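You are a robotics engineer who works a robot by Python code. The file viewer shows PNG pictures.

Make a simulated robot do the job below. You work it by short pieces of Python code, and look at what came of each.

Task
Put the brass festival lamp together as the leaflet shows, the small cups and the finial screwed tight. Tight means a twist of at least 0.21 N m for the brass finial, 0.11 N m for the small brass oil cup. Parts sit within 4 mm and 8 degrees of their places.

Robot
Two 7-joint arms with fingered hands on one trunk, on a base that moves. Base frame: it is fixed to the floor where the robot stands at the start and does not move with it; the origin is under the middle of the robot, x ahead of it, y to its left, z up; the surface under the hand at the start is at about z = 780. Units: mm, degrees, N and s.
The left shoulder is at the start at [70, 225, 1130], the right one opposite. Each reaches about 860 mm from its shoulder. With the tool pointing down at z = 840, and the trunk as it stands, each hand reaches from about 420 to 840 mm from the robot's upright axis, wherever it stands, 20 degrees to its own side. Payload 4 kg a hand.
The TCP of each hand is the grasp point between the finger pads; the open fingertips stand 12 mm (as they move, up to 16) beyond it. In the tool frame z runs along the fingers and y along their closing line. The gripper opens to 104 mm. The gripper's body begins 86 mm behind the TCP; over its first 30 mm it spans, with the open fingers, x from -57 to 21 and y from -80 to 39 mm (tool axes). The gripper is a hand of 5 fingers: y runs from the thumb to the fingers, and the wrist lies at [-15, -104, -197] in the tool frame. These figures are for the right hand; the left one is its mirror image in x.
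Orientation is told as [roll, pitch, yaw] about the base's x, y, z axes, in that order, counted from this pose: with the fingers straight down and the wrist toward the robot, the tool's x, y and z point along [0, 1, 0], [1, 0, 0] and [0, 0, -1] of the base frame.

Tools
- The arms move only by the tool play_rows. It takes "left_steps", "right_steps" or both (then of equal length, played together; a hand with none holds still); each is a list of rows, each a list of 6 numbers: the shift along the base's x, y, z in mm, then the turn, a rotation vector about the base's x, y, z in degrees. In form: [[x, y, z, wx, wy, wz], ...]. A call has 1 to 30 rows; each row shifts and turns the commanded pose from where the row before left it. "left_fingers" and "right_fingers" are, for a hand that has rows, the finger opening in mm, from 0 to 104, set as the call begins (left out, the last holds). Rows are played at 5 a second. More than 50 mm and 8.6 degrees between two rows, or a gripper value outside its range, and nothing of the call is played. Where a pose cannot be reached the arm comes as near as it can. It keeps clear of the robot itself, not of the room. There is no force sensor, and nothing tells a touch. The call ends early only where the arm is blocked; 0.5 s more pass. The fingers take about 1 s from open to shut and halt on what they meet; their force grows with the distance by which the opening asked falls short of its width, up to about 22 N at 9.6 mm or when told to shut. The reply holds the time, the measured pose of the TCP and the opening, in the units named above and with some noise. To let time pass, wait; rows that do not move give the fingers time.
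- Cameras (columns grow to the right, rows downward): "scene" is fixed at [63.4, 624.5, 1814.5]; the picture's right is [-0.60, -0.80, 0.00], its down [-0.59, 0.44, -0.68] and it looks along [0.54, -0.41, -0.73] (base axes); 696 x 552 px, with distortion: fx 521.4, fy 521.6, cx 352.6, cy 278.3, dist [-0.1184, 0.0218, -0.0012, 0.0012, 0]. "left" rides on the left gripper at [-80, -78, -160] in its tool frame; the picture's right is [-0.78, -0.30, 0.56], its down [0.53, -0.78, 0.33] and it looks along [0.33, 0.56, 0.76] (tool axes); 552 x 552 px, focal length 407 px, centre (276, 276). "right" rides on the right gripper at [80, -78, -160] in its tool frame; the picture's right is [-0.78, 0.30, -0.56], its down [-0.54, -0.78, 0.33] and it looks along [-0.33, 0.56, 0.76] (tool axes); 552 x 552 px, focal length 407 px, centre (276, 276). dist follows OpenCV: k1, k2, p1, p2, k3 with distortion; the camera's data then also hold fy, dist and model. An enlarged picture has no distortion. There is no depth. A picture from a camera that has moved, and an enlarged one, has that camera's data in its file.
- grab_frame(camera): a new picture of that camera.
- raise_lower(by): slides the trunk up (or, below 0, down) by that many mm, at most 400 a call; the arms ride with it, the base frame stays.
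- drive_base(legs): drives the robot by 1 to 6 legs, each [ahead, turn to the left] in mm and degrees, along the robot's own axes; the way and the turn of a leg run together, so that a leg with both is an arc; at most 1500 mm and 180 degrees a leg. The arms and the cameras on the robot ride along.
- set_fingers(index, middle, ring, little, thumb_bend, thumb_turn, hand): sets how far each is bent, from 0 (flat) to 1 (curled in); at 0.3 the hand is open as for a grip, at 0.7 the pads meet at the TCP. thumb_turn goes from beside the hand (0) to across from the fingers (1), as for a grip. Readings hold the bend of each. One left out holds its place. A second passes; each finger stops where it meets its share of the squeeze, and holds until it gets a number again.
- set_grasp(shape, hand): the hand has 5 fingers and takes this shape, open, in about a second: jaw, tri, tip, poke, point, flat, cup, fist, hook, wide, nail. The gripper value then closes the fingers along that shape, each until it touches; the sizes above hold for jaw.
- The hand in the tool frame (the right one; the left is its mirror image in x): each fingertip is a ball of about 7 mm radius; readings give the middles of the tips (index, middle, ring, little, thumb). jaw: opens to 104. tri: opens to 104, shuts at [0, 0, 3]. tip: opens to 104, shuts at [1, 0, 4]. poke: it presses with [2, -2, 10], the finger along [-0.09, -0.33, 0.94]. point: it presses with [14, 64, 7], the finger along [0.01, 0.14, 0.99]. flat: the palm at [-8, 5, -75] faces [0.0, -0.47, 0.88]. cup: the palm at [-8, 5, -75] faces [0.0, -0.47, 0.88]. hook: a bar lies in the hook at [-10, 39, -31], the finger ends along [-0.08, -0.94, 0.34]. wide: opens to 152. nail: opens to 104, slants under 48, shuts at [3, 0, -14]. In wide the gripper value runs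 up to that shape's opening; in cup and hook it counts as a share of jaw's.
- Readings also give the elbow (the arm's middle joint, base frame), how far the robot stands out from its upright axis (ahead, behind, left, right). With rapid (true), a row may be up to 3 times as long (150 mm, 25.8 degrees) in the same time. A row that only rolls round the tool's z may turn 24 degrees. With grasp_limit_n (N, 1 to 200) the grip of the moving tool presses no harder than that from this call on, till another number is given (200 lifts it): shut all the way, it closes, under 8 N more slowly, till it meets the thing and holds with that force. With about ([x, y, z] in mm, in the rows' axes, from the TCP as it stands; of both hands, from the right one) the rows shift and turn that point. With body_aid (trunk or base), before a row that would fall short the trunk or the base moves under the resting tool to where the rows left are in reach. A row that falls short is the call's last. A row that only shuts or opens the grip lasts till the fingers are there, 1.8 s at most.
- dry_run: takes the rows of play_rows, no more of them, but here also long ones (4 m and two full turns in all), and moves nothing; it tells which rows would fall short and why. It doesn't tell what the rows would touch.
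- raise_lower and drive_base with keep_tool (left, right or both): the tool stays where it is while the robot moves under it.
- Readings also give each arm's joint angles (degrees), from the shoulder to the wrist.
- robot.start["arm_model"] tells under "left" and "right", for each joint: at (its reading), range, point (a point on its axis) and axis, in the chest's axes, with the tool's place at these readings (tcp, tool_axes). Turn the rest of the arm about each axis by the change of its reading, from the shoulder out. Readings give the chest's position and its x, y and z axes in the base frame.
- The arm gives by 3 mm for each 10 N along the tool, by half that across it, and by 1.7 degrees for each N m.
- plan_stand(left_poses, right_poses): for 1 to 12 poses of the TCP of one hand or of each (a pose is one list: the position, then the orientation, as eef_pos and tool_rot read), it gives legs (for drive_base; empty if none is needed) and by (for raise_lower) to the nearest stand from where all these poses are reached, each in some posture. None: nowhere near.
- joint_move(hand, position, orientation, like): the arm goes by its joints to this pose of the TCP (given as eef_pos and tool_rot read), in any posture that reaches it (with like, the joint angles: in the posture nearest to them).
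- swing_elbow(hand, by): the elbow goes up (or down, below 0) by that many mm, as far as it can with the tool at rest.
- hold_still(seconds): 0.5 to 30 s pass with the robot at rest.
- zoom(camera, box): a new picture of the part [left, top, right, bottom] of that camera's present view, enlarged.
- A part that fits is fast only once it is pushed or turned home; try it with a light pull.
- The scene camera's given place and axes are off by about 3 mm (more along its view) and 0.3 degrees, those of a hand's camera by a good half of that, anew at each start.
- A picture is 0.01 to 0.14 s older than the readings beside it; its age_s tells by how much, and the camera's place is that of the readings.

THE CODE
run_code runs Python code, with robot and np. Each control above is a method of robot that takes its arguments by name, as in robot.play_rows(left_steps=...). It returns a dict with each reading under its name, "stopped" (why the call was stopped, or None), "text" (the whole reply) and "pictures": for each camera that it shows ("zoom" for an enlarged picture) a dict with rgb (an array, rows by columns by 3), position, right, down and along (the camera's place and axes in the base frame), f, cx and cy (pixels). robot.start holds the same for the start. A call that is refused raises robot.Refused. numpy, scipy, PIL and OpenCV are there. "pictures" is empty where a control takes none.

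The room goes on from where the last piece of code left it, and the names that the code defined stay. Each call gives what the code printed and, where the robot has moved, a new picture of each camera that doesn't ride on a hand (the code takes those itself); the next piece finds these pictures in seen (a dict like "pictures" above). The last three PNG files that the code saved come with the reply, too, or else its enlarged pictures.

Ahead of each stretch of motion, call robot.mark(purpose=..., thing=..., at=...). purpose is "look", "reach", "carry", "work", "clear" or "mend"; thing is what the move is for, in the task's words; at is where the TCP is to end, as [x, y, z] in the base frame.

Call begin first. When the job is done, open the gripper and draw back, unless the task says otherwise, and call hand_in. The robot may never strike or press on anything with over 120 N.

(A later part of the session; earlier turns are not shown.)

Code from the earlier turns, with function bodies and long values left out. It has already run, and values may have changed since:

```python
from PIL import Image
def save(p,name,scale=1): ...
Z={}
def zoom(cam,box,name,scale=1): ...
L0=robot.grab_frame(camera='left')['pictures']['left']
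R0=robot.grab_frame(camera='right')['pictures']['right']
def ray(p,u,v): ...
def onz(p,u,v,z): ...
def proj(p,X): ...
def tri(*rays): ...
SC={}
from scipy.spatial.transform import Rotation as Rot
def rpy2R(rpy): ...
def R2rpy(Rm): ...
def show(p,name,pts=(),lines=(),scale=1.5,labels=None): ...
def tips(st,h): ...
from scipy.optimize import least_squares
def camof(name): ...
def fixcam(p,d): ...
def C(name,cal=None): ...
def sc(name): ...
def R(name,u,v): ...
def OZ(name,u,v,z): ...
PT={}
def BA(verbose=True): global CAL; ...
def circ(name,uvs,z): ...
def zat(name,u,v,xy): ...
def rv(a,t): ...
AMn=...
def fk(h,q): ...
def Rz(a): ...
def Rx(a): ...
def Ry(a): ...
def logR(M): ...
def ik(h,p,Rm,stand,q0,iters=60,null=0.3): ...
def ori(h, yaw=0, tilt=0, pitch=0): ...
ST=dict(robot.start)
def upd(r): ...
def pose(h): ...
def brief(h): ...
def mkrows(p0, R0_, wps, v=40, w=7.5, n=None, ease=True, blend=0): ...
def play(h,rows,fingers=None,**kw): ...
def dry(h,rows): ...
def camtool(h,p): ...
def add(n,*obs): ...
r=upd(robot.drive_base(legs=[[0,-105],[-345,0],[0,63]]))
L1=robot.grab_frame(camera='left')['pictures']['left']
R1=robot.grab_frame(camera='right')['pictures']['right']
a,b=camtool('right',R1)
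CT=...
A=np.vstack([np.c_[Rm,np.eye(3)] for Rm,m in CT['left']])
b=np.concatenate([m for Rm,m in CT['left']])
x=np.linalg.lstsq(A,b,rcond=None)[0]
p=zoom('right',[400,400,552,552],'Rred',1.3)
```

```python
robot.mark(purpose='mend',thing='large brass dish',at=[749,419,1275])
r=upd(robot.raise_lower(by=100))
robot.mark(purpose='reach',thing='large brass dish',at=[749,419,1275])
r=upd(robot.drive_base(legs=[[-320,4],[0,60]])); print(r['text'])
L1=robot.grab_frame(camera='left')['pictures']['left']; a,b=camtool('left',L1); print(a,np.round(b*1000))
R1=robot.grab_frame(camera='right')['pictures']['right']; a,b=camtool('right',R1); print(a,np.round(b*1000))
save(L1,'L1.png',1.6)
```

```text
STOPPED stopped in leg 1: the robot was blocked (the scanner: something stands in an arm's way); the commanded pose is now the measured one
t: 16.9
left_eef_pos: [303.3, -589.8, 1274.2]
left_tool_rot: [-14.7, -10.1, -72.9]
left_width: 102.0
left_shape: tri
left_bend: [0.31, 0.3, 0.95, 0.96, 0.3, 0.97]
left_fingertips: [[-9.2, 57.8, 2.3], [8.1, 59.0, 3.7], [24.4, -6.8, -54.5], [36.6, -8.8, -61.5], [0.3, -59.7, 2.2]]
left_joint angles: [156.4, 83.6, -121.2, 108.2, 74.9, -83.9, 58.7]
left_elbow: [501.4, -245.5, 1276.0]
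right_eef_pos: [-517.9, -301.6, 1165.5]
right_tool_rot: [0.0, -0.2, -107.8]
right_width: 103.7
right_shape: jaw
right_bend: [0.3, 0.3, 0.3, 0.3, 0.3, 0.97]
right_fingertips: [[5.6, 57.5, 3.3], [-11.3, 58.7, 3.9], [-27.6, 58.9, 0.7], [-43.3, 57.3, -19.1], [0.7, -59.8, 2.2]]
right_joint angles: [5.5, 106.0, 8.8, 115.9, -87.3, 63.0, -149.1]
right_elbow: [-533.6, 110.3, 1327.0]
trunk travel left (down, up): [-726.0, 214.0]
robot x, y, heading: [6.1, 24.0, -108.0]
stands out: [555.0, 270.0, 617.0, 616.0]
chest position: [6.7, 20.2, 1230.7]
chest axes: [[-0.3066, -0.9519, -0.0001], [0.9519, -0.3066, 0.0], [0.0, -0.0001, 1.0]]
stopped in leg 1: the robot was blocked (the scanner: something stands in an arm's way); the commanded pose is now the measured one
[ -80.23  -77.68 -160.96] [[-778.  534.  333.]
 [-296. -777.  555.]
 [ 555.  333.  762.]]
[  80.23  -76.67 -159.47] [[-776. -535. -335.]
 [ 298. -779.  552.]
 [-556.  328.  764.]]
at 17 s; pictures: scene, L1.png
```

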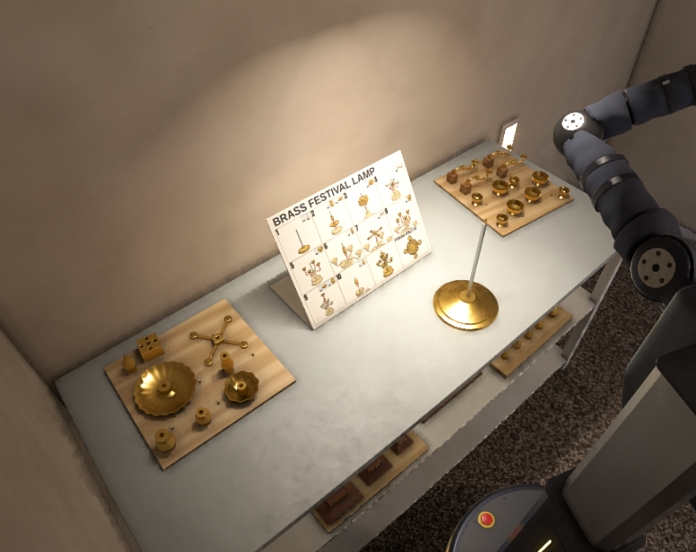

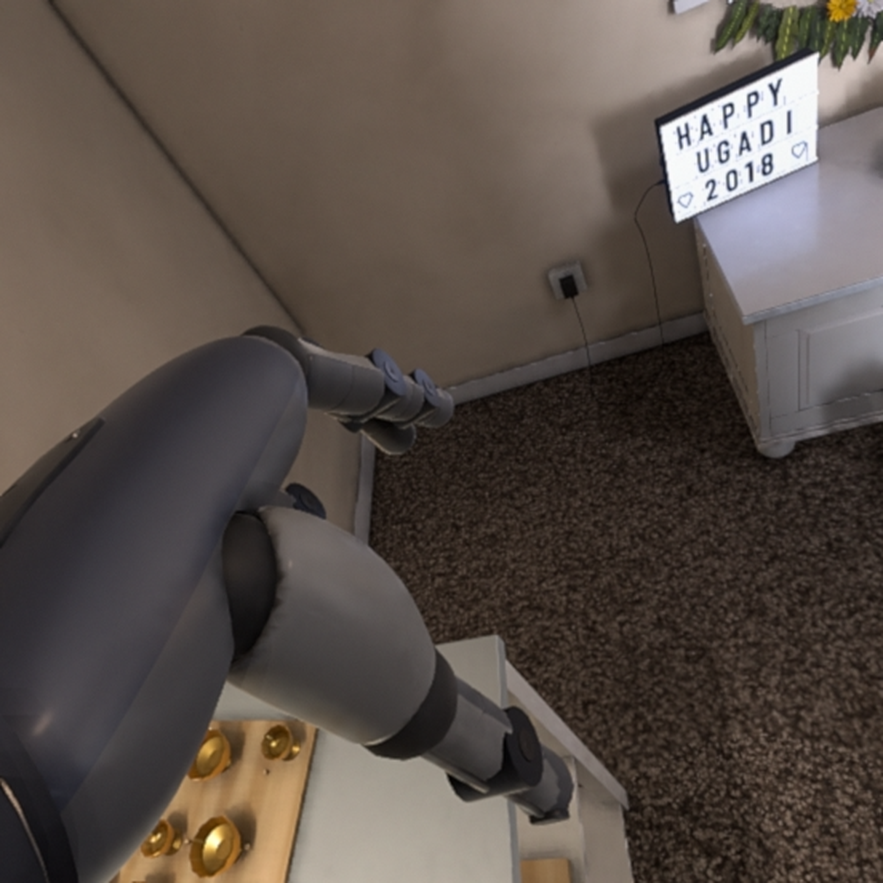

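```python
p0,Rm0=pose('right')
tgt=[-480,-260,1150]; Rt=ori('right',-108-95,0,20)
rows=mkrows(p0,Rm0,[(tgt,Rt)]); print(len(rows),dry('right',rows))
print(ik('right',tgt,Rt,(6,20,-108,1230),ST['right_joint angles']))
robot.mark(purpose='look',thing='the way to the left tray',at=tgt)
if 'every' in dry('right',rows):
    play('right',rows); brief('right')
    R1=robot.grab_frame(camera='right')['pictures']['right']; Z['R1']=R1; SC['R1']=1.6; save(R1,'R1.png',1.6); print(R1['position'],R1['along'])
```

```text
14 every row is in reach
(array([-31.53, 146.03,  29.63, 120.36, -83.89, 105.89, -30.44]), np.float64(1.7957515115138642e-13), 0.9666621337742356, array([-446.87,  -75.36, 1459.02]))
right t 20.2 [-481.0, -259.5, 1150.8] [0.0, -19.9, 157.1] w 103.7 q [-31.8, 144.6, 30.6, 120.6, -84.6, 107.1, -30.6] el [-451.6, -73.9, 1455.6]
[-392.7 -382.6 1274.8] [-0.59  0.61 -0.53]
at 20 s; pictures: scene, R1.png
```

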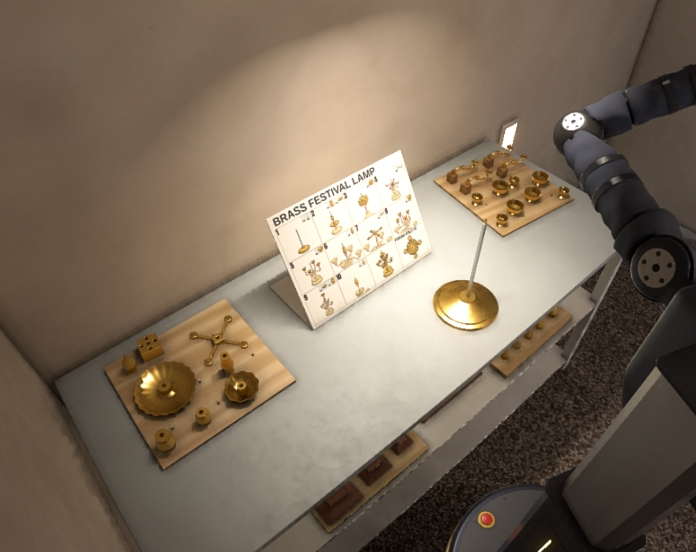

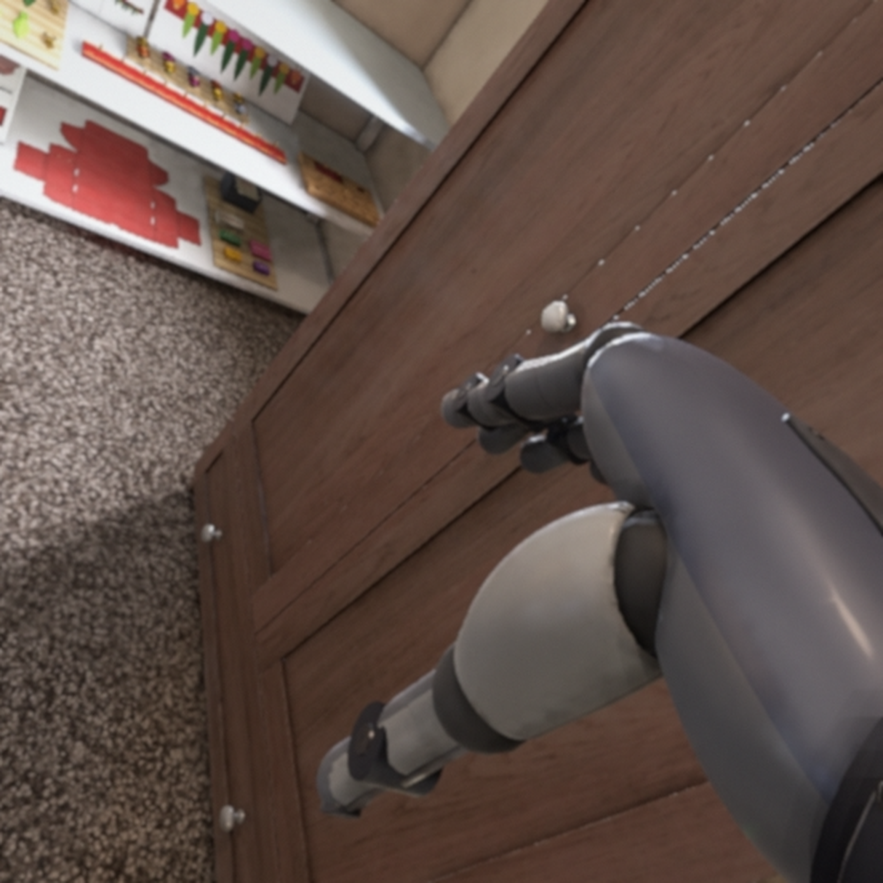

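```python
a=OZ('R1',192,480,0); b=OZ('R1',215,880,0); print(a,b)
def onplane(name,u,v,p0,n):
    o,d=R(name,u,v); return o+d*((p0-o)@n)/(d@n)
t=(b-a)/np.linalg.norm(b-a); n=np.cross(t,[0,0,1])
for uv in [(193,470),(560,0),(557,317),(258,625),(883,75),(680,335),(290,660),(450,878),(715,785),(800,883),(210,533),(232,818)]: print(uv,onplane('R1',*uv,a,n).round())
p=zoom('right',[150,400,552,552],'Rw',1.5)
```

```text
[-1389.47   157.3      0.  ] [-550.34  207.      0.  ]
(193, 470) [-1414.   156.     8.]
(560, 0) [-1408.   156.  1254.]
(557, 317) [-963.  183. 1027.]
(258, 625) [-911.  186.  234.]
(883, 75) [-907.  186. 1406.]
(680, 335) [-826.  191. 1138.]
(290, 660) [-808.  192.  324.]
(450, 878) [-441.  213.  596.]
(715, 785) [-441.  213.  957.]
(800, 883) [-363.  218.  989.]
(210, 533) [-1199.   169.    73.]
(232, 818) [-628.  202.   78.]
at 20 s; pictures: Rw.png
```

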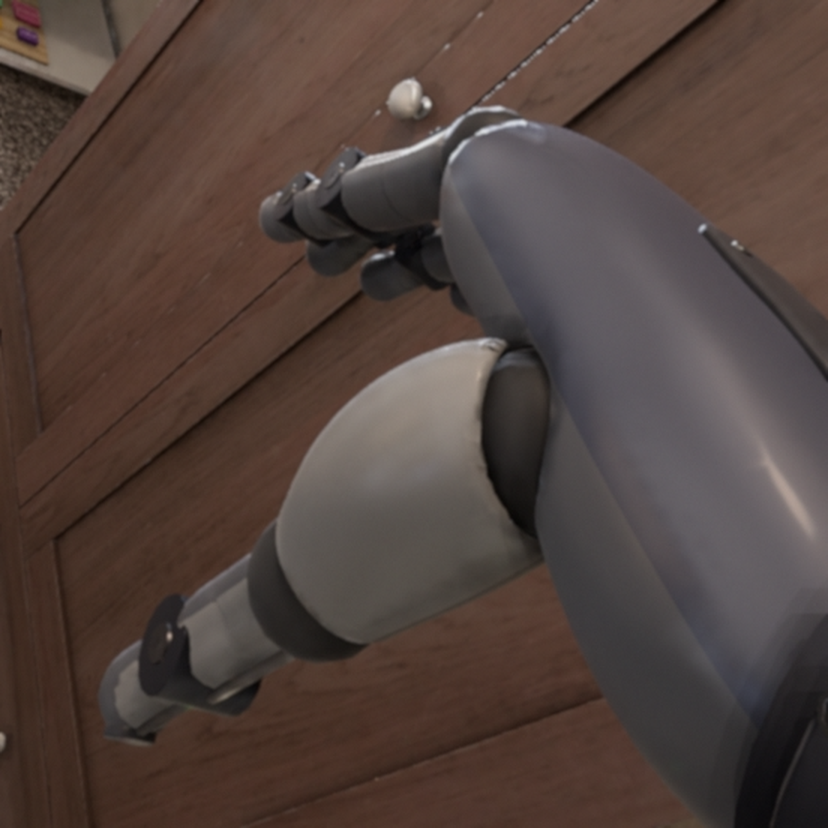

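```python
for q in [(20,5,0,110,90,-20,10),(10,5,-10,120,90,-30,20),(15,8,0,115,90,-35,10),(15,8,-15,115,90,-35,20)]:
    pp,RR,P,A=fk('right',q); print(q,pp.round(),R2rpy(RR).round(),'elbow',P[3].round(),'wrist',P[5].round())
qa=np.array(ST['right_joint angles']); qb=np.array((15,8,-15,115,90,-35,20.))
for f in np.linspace(0,1,9):
    pp,RR,P,A=fk('right',qa+(qb-qa)*f); print(round(f,2),pp.round(),P[3].round(),P[5].round())
```

```text
(20, 5, 0, 110, 90, -20, 10) [ 592. -133.   15.] [114. -28. -36.] elbow [ 201. -254. -302.] wrist [ 452. -246. -118.]
(10, 5, -10, 120, 90, -30, 20) [489. -24. -27.] [110. -23. -10.] elbow [ 146. -250. -321.] wrist [ 393. -190. -142.]
(15, 8, 0, 115, 90, -35, 10) [541. -92. -29.] [100. -33. -18.] elbow [ 174. -271. -310.] wrist [ 424. -255. -127.]
(15, 8, -15, 115, 90, -35, 20) [491.  15. -52.] [101. -23.   0.] elbow [ 173. -266. -311.] wrist [ 417. -176. -141.]
0.0 [ 415. -377.  -79.] [ 229. -408.  225.] [ 415. -211.   71.]
0.12 [ 378. -327. -143.] [ 177. -482.  179.] [ 409. -301.   77.]
0.25 [ 391. -247. -130.] [ 129. -532.  108.] [ 392. -374.   54.]
0.38 [ 443. -219.  -63.] [  95. -554.   19.] [ 375. -420.    7.]
0.5 [ 502. -258.  -18.] [  78. -546.  -78.] [ 366. -432.  -52.]
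0.62 [ 551. -296.  -42.] [  82. -509. -169.] [ 370. -408. -110.]
0.75 [ 581. -254. -104.] [ 104. -445. -244.] [ 385. -352. -151.]
0.88 [ 569. -125. -122.] [ 137. -362. -293.] [ 404. -270. -163.]
1.0 [491.  15. -52.] [ 173. -266. -311.] [ 417. -176. -141.]
at 20 s; pictures: none, as the robot has not moved
```

```python
q,e,mg,el=ik('right',[480,-110,1080],ori('right',-3,90),(0,0,0,1230),[10,10,0,115,90,-35,10],null=0); print(q,e,el)
from scipy.optimize import minimize
best=None
for j2 in (5,10,15,20):
  for j3 in (-10,0,10,20):
    q,e,mg,el=ik('right',[480,-110,1080],ori('right',-3,90),(0,0,0,1230),[10,j2,j3,115,90,-35,10],null=0)
    if e<1 and el[1]>-300: print(q,el); best=q if best is None or abs(el[1]+275)<bd else best; bd=abs(fk('right',best)[2][3][1]+275)
robot.mark(purpose='mend',thing='right arm, tucked to pass the wardrobe',at=[-270,-480,1080])
r=upd(robot.drive_base(legs=[[80,0]]))
cp=np.array(ST['chest position']); ax=np.array(ST['chest axes']); hd=np.degrees(np.arctan2(ax[0][1],ax[0][0])); print(cp,hd)
tgt=Rz(hd)@[480,-110,-150]+cp; Rt=Rz(hd)@ori('right',-3,90)
r=upd(robot.joint_move(hand='right',position=list(tgt),orientation=list(R2rpy(Rt)),like=list(best))); brief('right'); print(ST['stands out'])
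```

```text
[  0.46  23.27   0.82 121.71  83.67 -45.99  43.45] 3.9069103421178947e-13 [  92.28 -355.59  927.2 ]
[ -18.2  -59.6 1229.7] -107.84791501779841
Traceback (most recent call last):
  File "code27", line 13, in <module>
    r=upd(robot.joint_move(hand='right',position=list(tgt),orientation=list(R2rpy(Rt)),like=list(best))); brief('right'); print(ST['stands out'])
                                                                                            ~~~~^^^^^^
TypeError: 'NoneType' object is not iterable
at 22 s; pictures: scene
```

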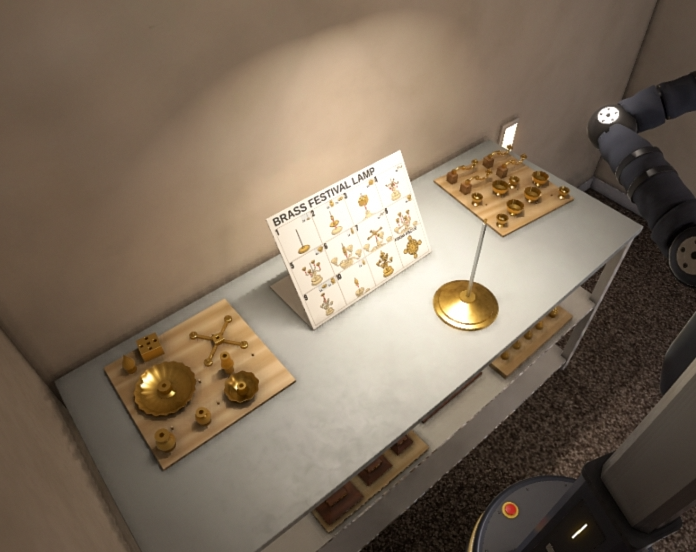

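```python
def ikfix(h,p,Rm,stand,q0,j,val):
    x,y,hd,zc=stand; Rb=Rz(hd); pl=Rb.T@(np.array(p)-[x,y,zc]); Rl=Rb.T@Rm
    def f(q):
        pp,RR,_,_=fk(h,q); return np.r_[pl-pp,200*logR(Rl@RR.T),q[j]-val]
    lo,hi=AMn[h]['rng'].T; s=least_squares(f,np.clip(q0,lo+1,hi-1),bounds=(lo,hi)); return s.x,s.cost,Rb@fk(h,s.x)[2][3]+[x,y,zc]
for j2 in (3,8,12): print(ikfix('right',[480,-110,1080],ori('right',-3,90),(0,0,0,1230),[5,j2,10,120,90,-45,30],1,j2))
best=ikfix('right',[480,-110,1080],ori('right',-3,90),(0,0,0,1230),[5,8,10,120,90,-45,30],1,8)[0]
robot.mark(purpose='mend',thing='right arm, tucked to pass the wardrobe',at=list(tgt))
r=upd(robot.joint_move(hand='right',position=list(tgt),orientation=list(R2rpy(Rt)),like=list(best))); brief('right'); print(ST['stands out'])
```

```text
(array([  3.  ,   3.  ,  13.17, 121.71,  75.48, -67.26,  38.79]), np.float64(1.468479647217197e-26), array([ 106.5 , -246.76,  902.24]))
(array([  1.97,   8.  ,  10.07, 121.71,  77.55, -62.01,  40.18]), np.float64(5.2499980092943686e-27), array([ 100.71, -274.33,  904.65]))
(array([  1.33,  12.  ,   7.65, 121.71,  79.16, -57.82,  41.18]), np.float64(7.527055884334136e-26), array([  97.15, -296.16,  908.39]))
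right t 25.3 [-270.4, -480.6, 1079.9] [90.3, 0.0, -110.6] w 103.7 q [32.0, 66.8, -55.9, 120.8, 54.4, 7.7, 97.7] el [-558.5, -42.4, 1111.0]
[558.0, 270.0, 617.0, 597.0]
at 25 s; pictures: scene
```

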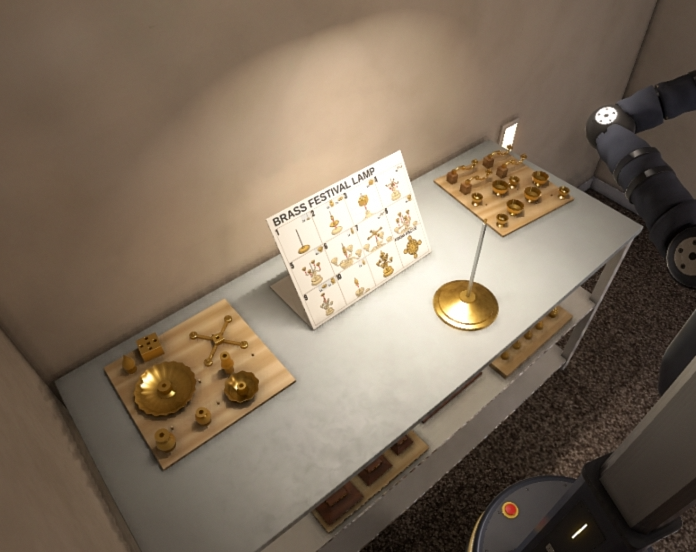

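```python
r=upd(robot.swing_elbow(hand='right',by=-210)); brief('right'); print(ST['stands out'])
if ST['stands out'][3]<385:
    robot.mark(purpose='reach',thing='large brass dish',at=[749,419,1275])
    r=upd(robot.drive_base(legs=[[-405,3],[0,61]])); print(r['text'])
    L1=robot.grab_frame(camera='left')['pictures']['left']; a,b=camtool('left',L1); print(a,np.round(b*1000))
    R1=robot.grab_frame(camera='right')['pictures']['right']; a,b=camtool('right',R1); print(a,np.round(b*1000))
    save(L1,'L1.png',1.6); save(R1,'R1.png',1.6)
```

```text
right t 26.7 [-270.8, -480.5, 1079.7] [90.1, -0.2, -110.6] w 103.7 q [22.4, 63.4, -43.9, 120.8, 6.0, 4.6, 143.3] el [-549.9, -32.8, 1087.2]
[558.0, 270.0, 617.0, 592.0]
at 27 s; pictures: scene
```

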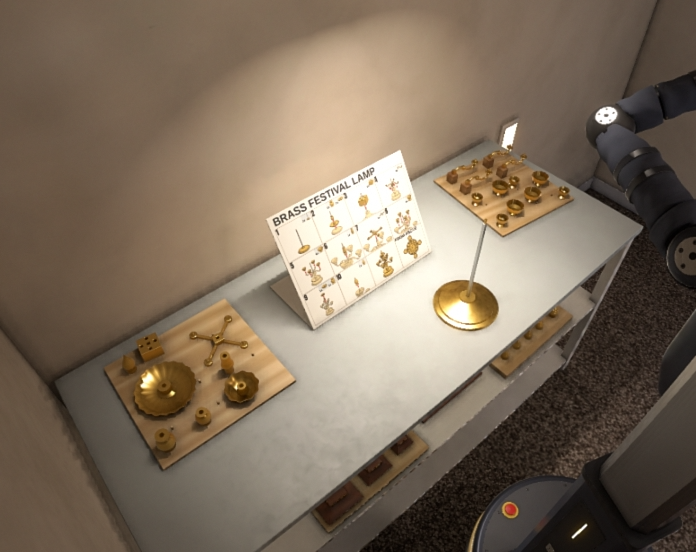

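```python
robot.mark(purpose='mend',thing='right arm, tucked to pass the wardrobe',at=list(tgt))
Rt=Rz(hd)@ori('right',-3,62); tgt=Rz(hd)@[485,-130,-210]+cp
best,c_,el=ikfix('right',[485,-130,1020],ori('right',-3,62),(0,0,0,1230),[5,8,10,120,90,-45,30],1,10); print(best,c_,el)
r=upd(robot.joint_move(hand='right',position=list(tgt),orientation=list(R2rpy(Rt)),like=list(best))); brief('right'); print(ST['stands out'])
if ST['right_joint angles'][5]<-8 and ST['stands out'][3]>385:
    r=upd(robot.swing_elbow(hand='right',by=905-ST['right_elbow'][2])); brief('right'); print(ST['stands out'])
```

```text
[  6.44  10.    10.13 123.58  58.13 -78.48  36.1 ] 4.9640739004536505e-26 [ 125.77 -285.71  909.95]
right t 28.9 [-289.0, -481.1, 1019.1] [62.1, 0.1, -110.8] w 103.7 q [13.3, 54.9, -23.6, 122.8, 66.9, -34.7, 62.2] el [-521.7, -32.0, 1043.0]
[563.0, 270.0, 617.0, 572.0]
right t 30.6 [-288.5, -481.4, 1019.4] [62.2, 0.1, -110.9] w 103.7 q [6.9, 10.2, 9.6, 122.7, 58.1, -77.8, 36.3] el [-330.2, -88.2, 909.3]
[564.0, 270.0, 618.0, 362.0]
at 31 s; pictures: scene
```

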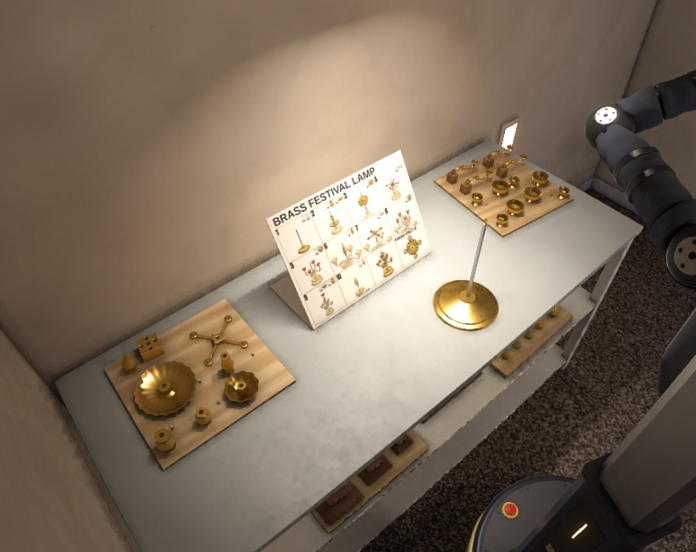

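```python
robot.mark(purpose='reach',thing='large brass dish',at=[749,419,1275])
r=upd(robot.drive_base(legs=[[-405,4],[0,60]])); print(r['text'])
L1=robot.grab_frame(camera='left')['pictures']['left']; a,b=camtool('left',L1); print(a,np.round(b*1000))
R1=robot.grab_frame(camera='right')['pictures']['right']; a,b=camtool('right',R1); print(a,np.round(b*1000))
save(L1,'L1.png',1.6); save(R1,'R1.png',1.6)
```

```text
t: 35.9
left_eef_pos: [772.4, 327.4, 1273.9]
left_tool_rot: [-14.7, -10.1, -9.3]
left_width: 102.0
left_shape: tri
left_bend: [0.31, 0.3, 0.95, 0.96, 0.3, 0.97]
left_fingertips: [[-9.2, 57.8, 2.3], [8.1, 59.0, 3.7], [24.4, -6.8, -54.5], [36.6, -8.8, -61.5], [0.3, -59.7, 2.2]]
left_joint angles: [156.3, 83.7, -121.0, 108.2, 74.9, -83.9, 58.6]
left_elbow: [549.5, 660.7, 1276.0]
right_eef_pos: [353.1, -99.6, 1019.3]
right_tool_rot: [61.9, 0.0, -47.3]
right_width: 103.7
right_shape: jaw
right_bend: [0.3, 0.3, 0.3, 0.3, 0.3, 0.97]
right_fingertips: [[5.6, 57.5, 3.3], [-11.3, 58.7, 3.9], [-27.0, 58.5, 0.4], [-43.3, 57.3, -19.1], [0.7, -59.8, 2.2]]
right_joint angles: [6.8, 10.6, 9.4, 122.8, 58.2, -77.6, 36.2]
right_elbow: [-16.6, 37.8, 908.8]
trunk travel left (down, up): [-725.0, 215.0]
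robot x, y, heading: [94.6, 336.9, -44.3]
stands out: [563.0, 270.0, 616.0, 363.0]
chest position: [93.3, 334.9, 1229.4]
chest axes: [[0.7154, -0.6987, -0.0003], [0.6987, 0.7154, 0.0003], [0.0, -0.0004, 1.0]]
[ -78.08  -77.3  -161.14] [[-777.  535.  332.]
 [-298. -777.  555.]
 [ 554.  333.  763.]]
[  80.5   -78.3  -160.06] [[-778. -532. -333.]
 [ 293. -777.  556.]
 [-555.  335.  761.]]
at 36 s; pictures: scene, L1.png, R1.png
```

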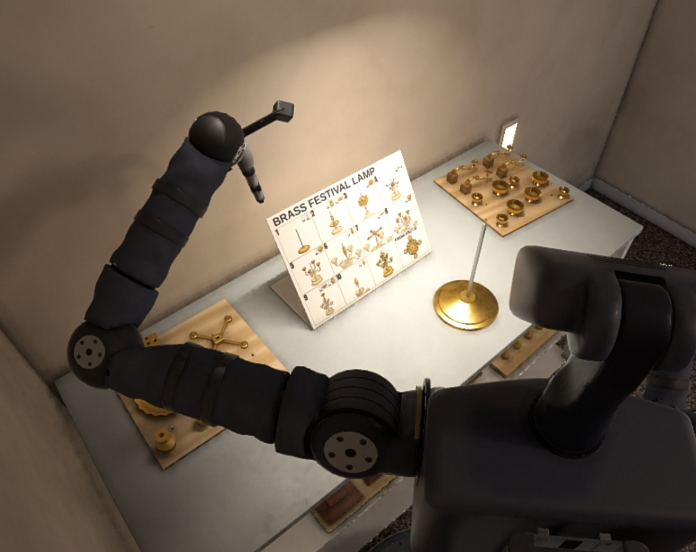

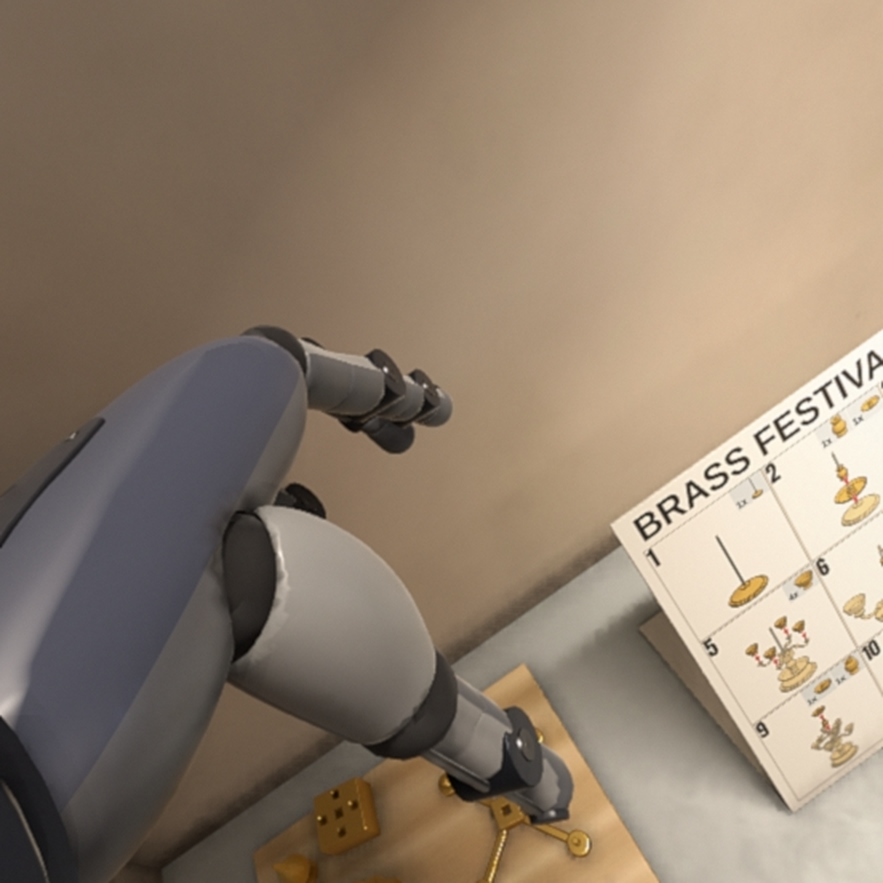

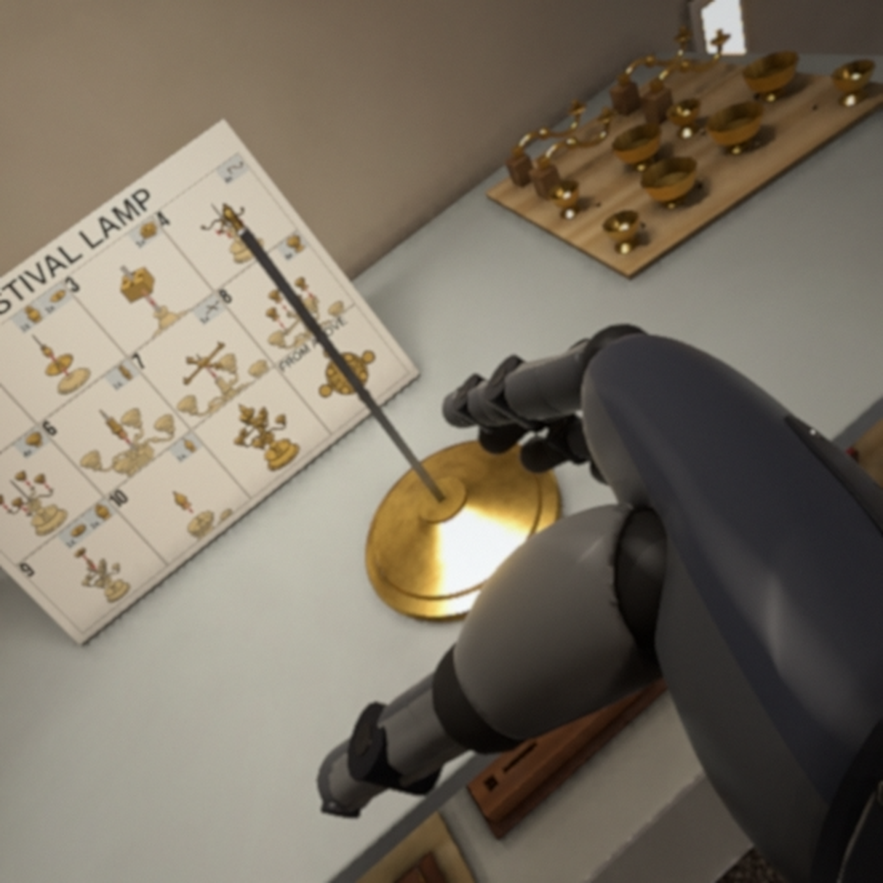

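```python
Z['L3']=L1; SC['L3']=1.6
robot.mark(purpose='reach',thing='large brass dish',at=[772,327,1174])
r=upd(robot.raise_lower(by=-100,keep_tool='right')); brief('left'); brief('right')
p=zoom('right',[110,105,200,195],'Rtip',1.8)
p=zoom('right',[220,255,330,365],'Rbot',1.8)
def stand():
    cp=np.array(ST['chest position']); ax=np.array(ST['chest axes']); return (cp[0],cp[1],np.degrees(np.arctan2(ax[0][1],ax[0][0])),cp[2])
def sim(h,rows,q=None,p0=None,R0_=None,null=0.03,pr=True,stnd=None):
    q=np.array(ST[h+'_joint angles']) if q is None else q
    if p0 is None: p0,R0_=pose(h)
    p=np.array(p0,float);Rm=R0_; els=[]
    for i,r_ in enumerate(rows):
        p=p+r_[:3]; Rm=Rot.from_rotvec(r_[3:],degrees=True).as_matrix()@Rm
        q,e,mg,el=ik(h,p,Rm,stnd or stand(),q,iters=12,null=null); els.append(el)
        if pr and (i%3==2 or i==len(rows)-1): print(i,p.round(),q.round(),round(e,1),round(mg),el.round())
    return q,p,Rm,np.array(els)
p0,Rm0=pose('left')
rows=mkrows(p0,Rm0,[([795,600,900],ori('left',20,25))]); _=sim('left',rows); print(dry('left',rows))
```

```text
left t 37.9 [772.4, 326.7, 1174.0] [-14.7, -10.1, -9.3] w 102.0 q [156.1, 83.6, -120.8, 108.2, 74.9, -84.0, 58.7] el [552.1, 654.6, 1174.9]
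right t 37.9 [353.3, -100.0, 1019.2] [62.0, -0.1, -47.4] w 103.7 q [21.3, 14.1, 8.9, 128.0, 58.8, -89.2, 52.4] el [25.1, -28.9, 841.2]
2 [ 778.  395. 1106.] [ 148.  100. -113.  115.   67.  -86.   58.] 0.0 22 [ 520.  692. 1094.]
5 [ 785.  477. 1023.] [ 139.  116. -109.  116.   61.  -80.   54.] 0.0 28 [ 456.  720. 1029.]
8 [792. 559. 941.] [ 133.  128. -110.  110.   59.  -70.   51.] 0.0 19 [395. 735. 998.]
10 [795. 600. 900.] [ 131.  131. -112.  105.   59.  -63.   49.] 0.0 16 [375. 738. 993.]
every row is in reach
at 38 s; pictures: scene, Rtip.png, Rbot.png
```

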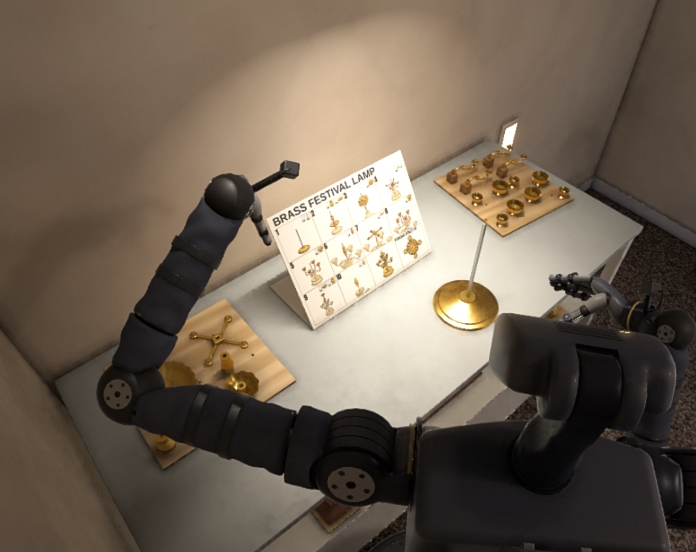

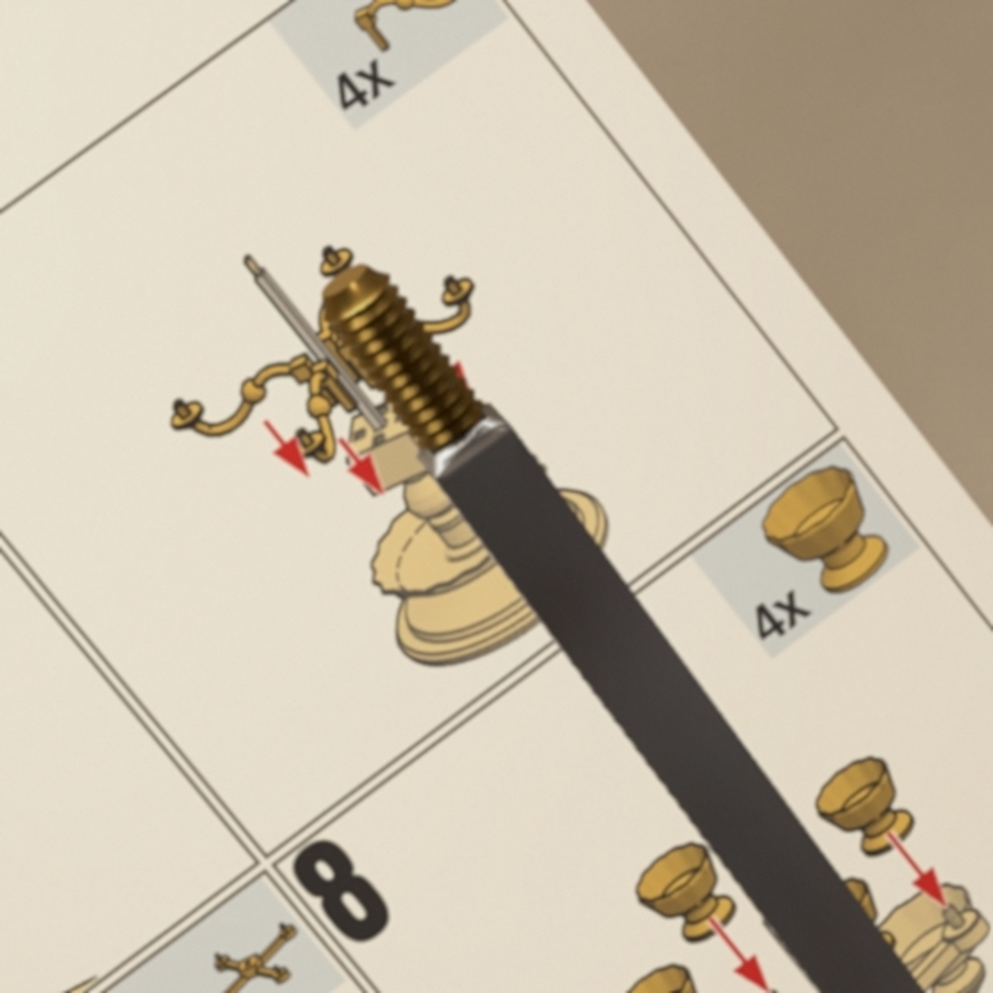

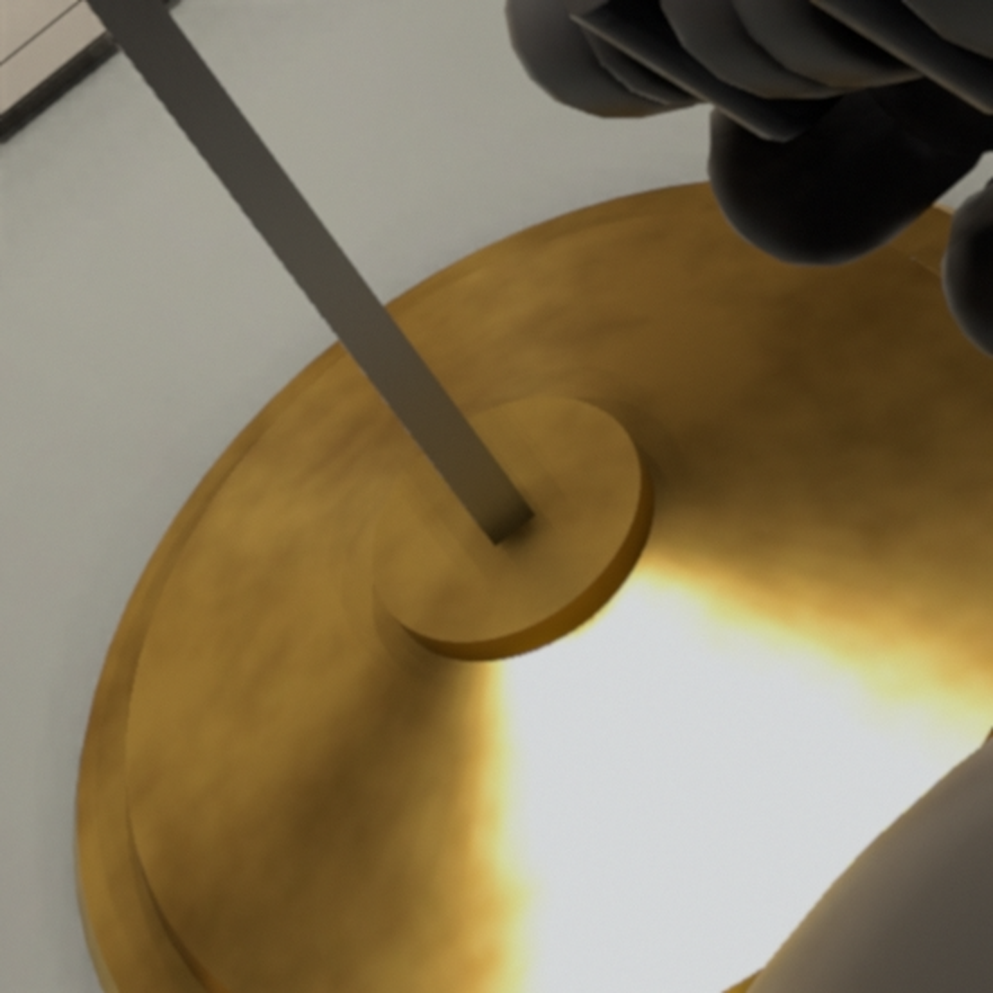

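```python
p0,Rm0=pose('left')
for j3 in (-10,5,20):
    q,c_,el=ikfix('left',p0,Rm0,stand(),[60,71,-10,108,59,-104,50],2,j3); print(q.round(),el.round())
    for yaw in (20,50):
        rows=mkrows(p0,Rm0,[([795,600,900],ori('left',yaw,25)),([803,616,805],None)]); qq,_,_,els=sim('left',rows,q=q,pr=False); print('   ',yaw,qq.round(),els[-1].round(),els[:,1].max().round())
add('rodtip',('rodtop',540,147),('Rtip',342,272)); add('boss',('base2',519,321),('Rbot',508,521))
add('hub',('L3',338,811)); add('crosshole',('L3',507,811)); add('leafL',('L3',795,811))
BA(False); print(PT['rodtip'],PT['boss'],PT['dish'],PT['hub'])
print([OZ('Rbot',*uv,PT['boss'][2]) for uv in [(498,544),(533,516)]])
print([OZ('Rtip',*uv,PT['rodtip'][2]-15.5) for uv in [(440,478),(510,432),(420,452),(490,408)]])
print([OZ('base2',*uv,PT['boss'][2]) for uv in [(497,317),(523,335),(544,323)]])
```

```text
[  61.   71.  -10.  108.   59. -104.   50.] [ 594.  593. 1093.]
    20 [-13.  30.  65.  95.  41. -73.  20.] [389. 617. 862.] 652.0
    50 [-16.  29.  54. 105.  15. -76.  63.] [375. 618. 859.] 658.0
[  58.   58.    3.  108.   47. -115.   41.] [ 610.  535. 1055.]
    20 [-10.  29.  66.  95.  38. -76.  18.] [395. 601. 855.] 616.0
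    50 [-12.  27.  56. 105.  12. -77.  58.] [379. 597. 848.] 618.0
[  56.   56.    7.  110.   45. -115.   39.] [ 608.  529. 1044.]
    20 [ -9.  29.  67.  95.  38. -76.  17.] [397. 597. 853.] 612.0
    50 [-11.  26.  56. 105.  12. -77.  57.] [380. 593. 846.] 613.0
{'scene': array([-3.02, -0.16, -6.3 , -0.23, -0.36,  0.2 ]), 'left': array([-2.18, -0.59,  0.87,  0.12, -0.31,  0.16]), 'right': array([-1.21,  0.48, -3.88, -0.  , -0.02, -0.22])} 
sd [2.12 1.72 1.09 0.07 0.09 0.08 1.18 0.87 1.4  0.09 0.11 0.07 1.2  1.02 1.5  0.12 0.11 0.13] cost 35.02325184128068
[ 575.6  -113.58 1073.97] [ 576.04 -114.03  814.9 ] [801.01 615.1  811.35] [928.13 599.38 817.79]
[array([ 573.68, -111.09,  814.9 ]), array([ 573.94, -117.12,  814.9 ])]
[array([ 574.76, -110.33, 1058.47]), array([ 574.13, -116.6 , 1058.47]), array([ 582.52, -110.29, 1058.47]), array([ 581.47, -116.57, 1058.47])]
[array([ 579.63, -111.16,  814.9 ]), array([ 572.81, -111.92,  814.9 ]), array([ 572.49, -117.81,  814.9 ])]
at 38 s; pictures: none, as the robot has not moved
```

```python
robot.mark(purpose='reach',thing='large brass dish',at=[801,615,808])
r=upd(robot.swing_elbow(hand='left',by=-75)); brief('left')
p0,Rm0=pose('left')
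rows=mkrows(p0,Rm0,[([795,560,960],ori('left',15,25))]); _=sim('left',rows); print(dry('left',rows))
if ST['left_joint angles'][0]<100:
    play('left',rows,fingers=48); brief('left'); print(ST['left_fingertips'],ST['chest position'])
    L1=robot.grab_frame(camera='left')['pictures']['left']; print(camtool('left',L1)[0]); save(L1,'L1.png',1.6)
```

```text
left t 41.0 [772.3, 327.1, 1173.6] [-14.7, -10.1, -9.3] w 102.0 q [60.3, 72.5, -11.1, 108.5, 60.7, -102.5, 51.1] el [593.7, 599.7, 1097.7]
2 [ 779.  400. 1107.] [  19.   66.   32.  114.   55. -104.   47.] 0.0 11 [ 555.  627. 1019.]
5 [ 788.  487. 1027.] [   2.   51.   54.  114.   47. -103.   38.] 0.0 12 [501. 627. 940.]
8 [795. 560. 960.] [ -6.  44.  65. 108.  44. -97.  31.] 0.0 18 [457. 631. 906.]
every row is in reach
left t 43.5 [794.9, 559.4, 958.5] [-24.9, 0.2, 14.8] w 47.1 q [57.6, 124.3, -76.4, 107.6, 85.2, -30.4, 63.3] el [395.0, 748.7, 1224.0]
[[-8.8, 31.2, 3.6], [9.0, 30.5, 2.5], [24.4, -6.8, -54.5], [35.7, -8.4, -62.0], [-0.2, -31.6, 2.7]] [94.5, 334.9, 1127.7]
[ -77.65  -77.6  -160.56]
at 44 s; pictures: scene, L1.png
```

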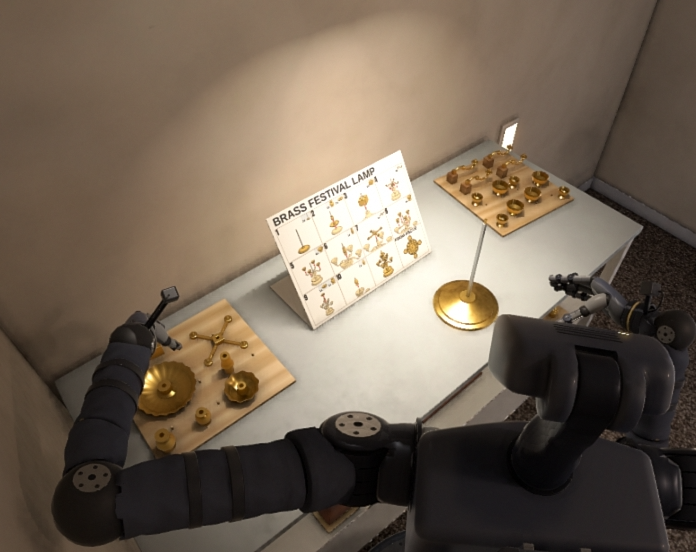

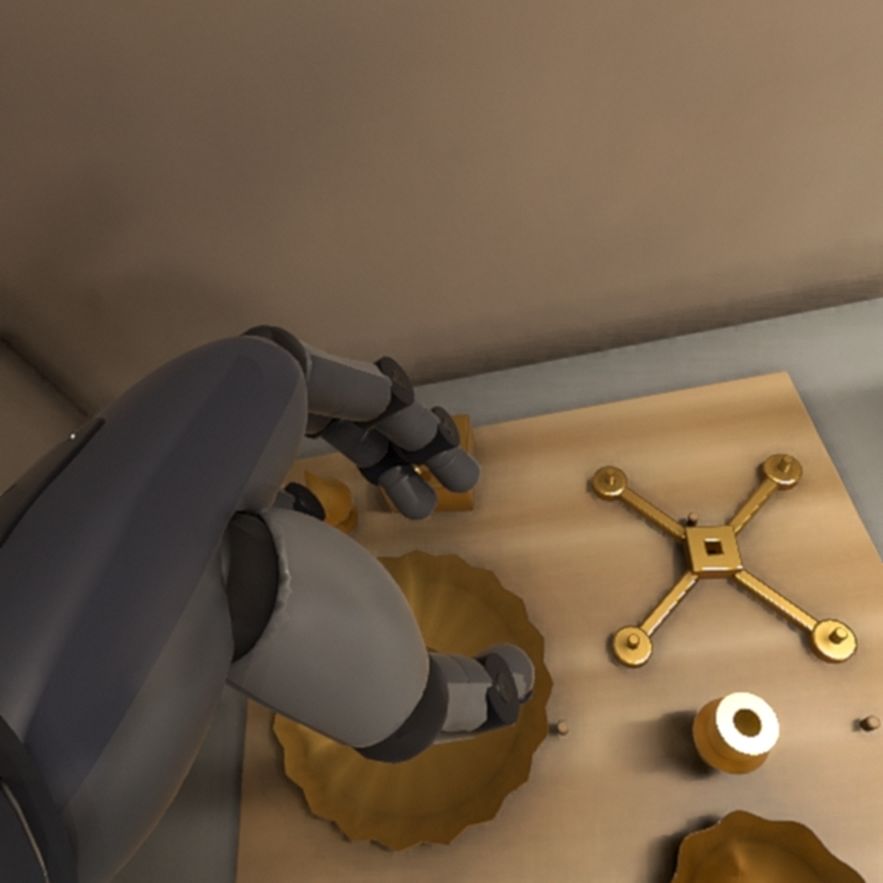

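```python
Z['L4']=L1; SC['L4']=1.6
def azline(name,uvs):
    out=[]
    for uv in uvs:
        o,d=R(name,*uv); out.append((o[:2],d[:2]/np.linalg.norm(d[:2])))
    return out
ls=azline('L1',[(268,0),(360,170),(440,318)])+azline('L4',[(2,339),(80,408)])+azline('L3',[(120,850)])
for o,d in ls: print(o,np.degrees(np.arctan2(d[1],d[0])))
A=np.array([[d[1],-d[0]] for o,d in ls[:5]]); b=np.array([d[1]*o[0]-d[0]*o[1] for o,d in ls[:5]]); print(np.linalg.lstsq(A,b,rcond=None)[0])
p=zoom('scene',[0,300,260,552],'wall',1.4)
Image.fromarray(Z['L1']['rgb'][150:552,100:330]).resize((690,1206)).save('w2.png')
```

```text
[424.8  382.14] 38.4571994917161
[424.8  382.14] 38.489406591904455
[424.8  382.14] 38.53962492390682
[722.26 539.18] 47.624113226973755
[722.26 539.18] 47.63352928940569
[663.08 312.04] 56.523725739346645
[986.55 828.9 ]
at 44 s; pictures: wall.png, w2.png
```

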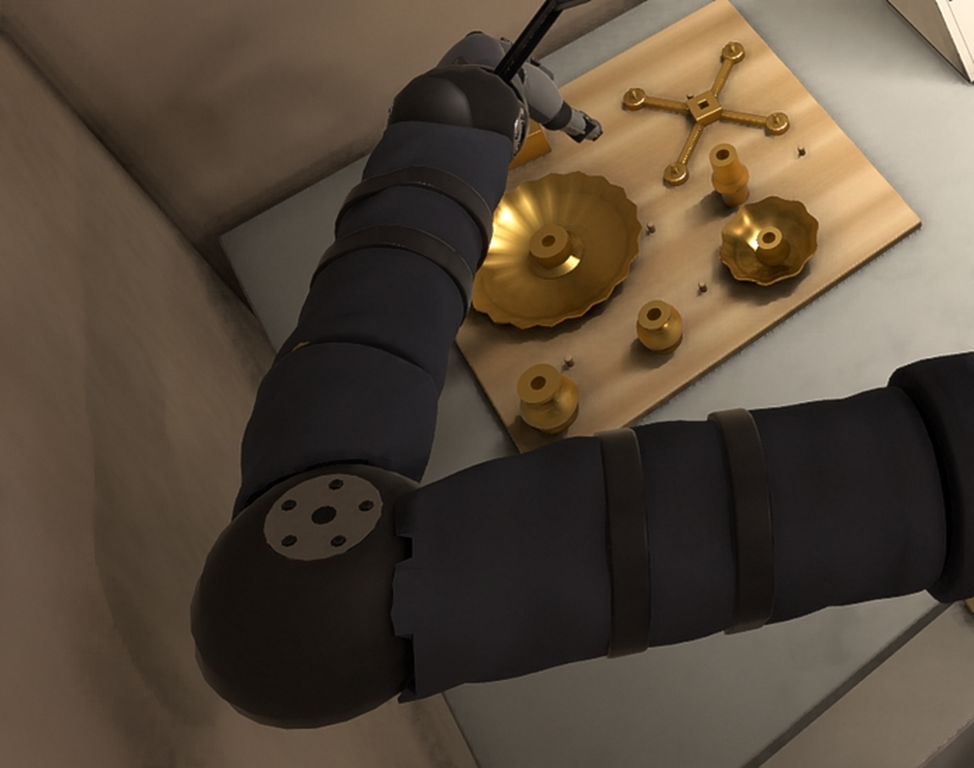

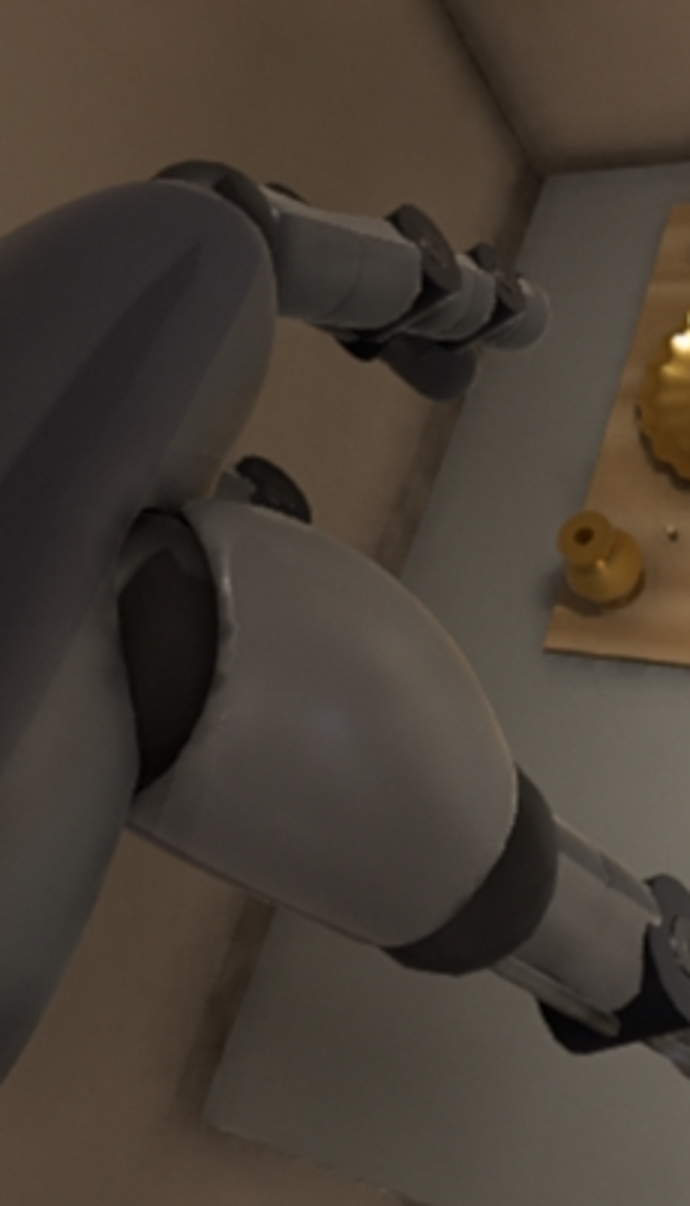

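```python
p=zoom('left',[360,260,552,500],'Lf',1.8)
robot.mark(purpose='mend',thing='left elbow, away from the wall',at=[795,560,960])
r=upd(robot.drive_base(legs=[[0,-22]],keep_tool='both')); brief('left'); brief('right'); print(stand())
L1=robot.grab_frame(camera='left')['pictures']['left']; print(camtool('left',L1)[0],L1['position']-Z['L4']['position'])
p=zoom('left',[360,260,552,500],'Lg',1.8)
```

```text
left t 46.9 [794.6, 558.4, 959.0] [-25.1, 0.2, 14.7] w 47.1 q [68.7, 144.9, -92.3, 104.9, 99.8, -28.1, 43.4] el [381.4, 700.3, 1222.8]
right t 46.9 [353.6, -99.0, 1017.5] [61.8, -0.1, -47.7] w 103.7 q [30.8, 4.3, -9.3, 115.4, 54.9, -85.4, 48.1] el [8.1, -10.7, 858.2]
(np.float64(92.1), np.float64(335.8), np.float64(-60.132886376136376), np.float64(1132.5))
[ -77.15  -77.22 -161.12] [-0.3  0.5  0.8]
at 47 s; pictures: scene, Lf.png, Lg.png
```

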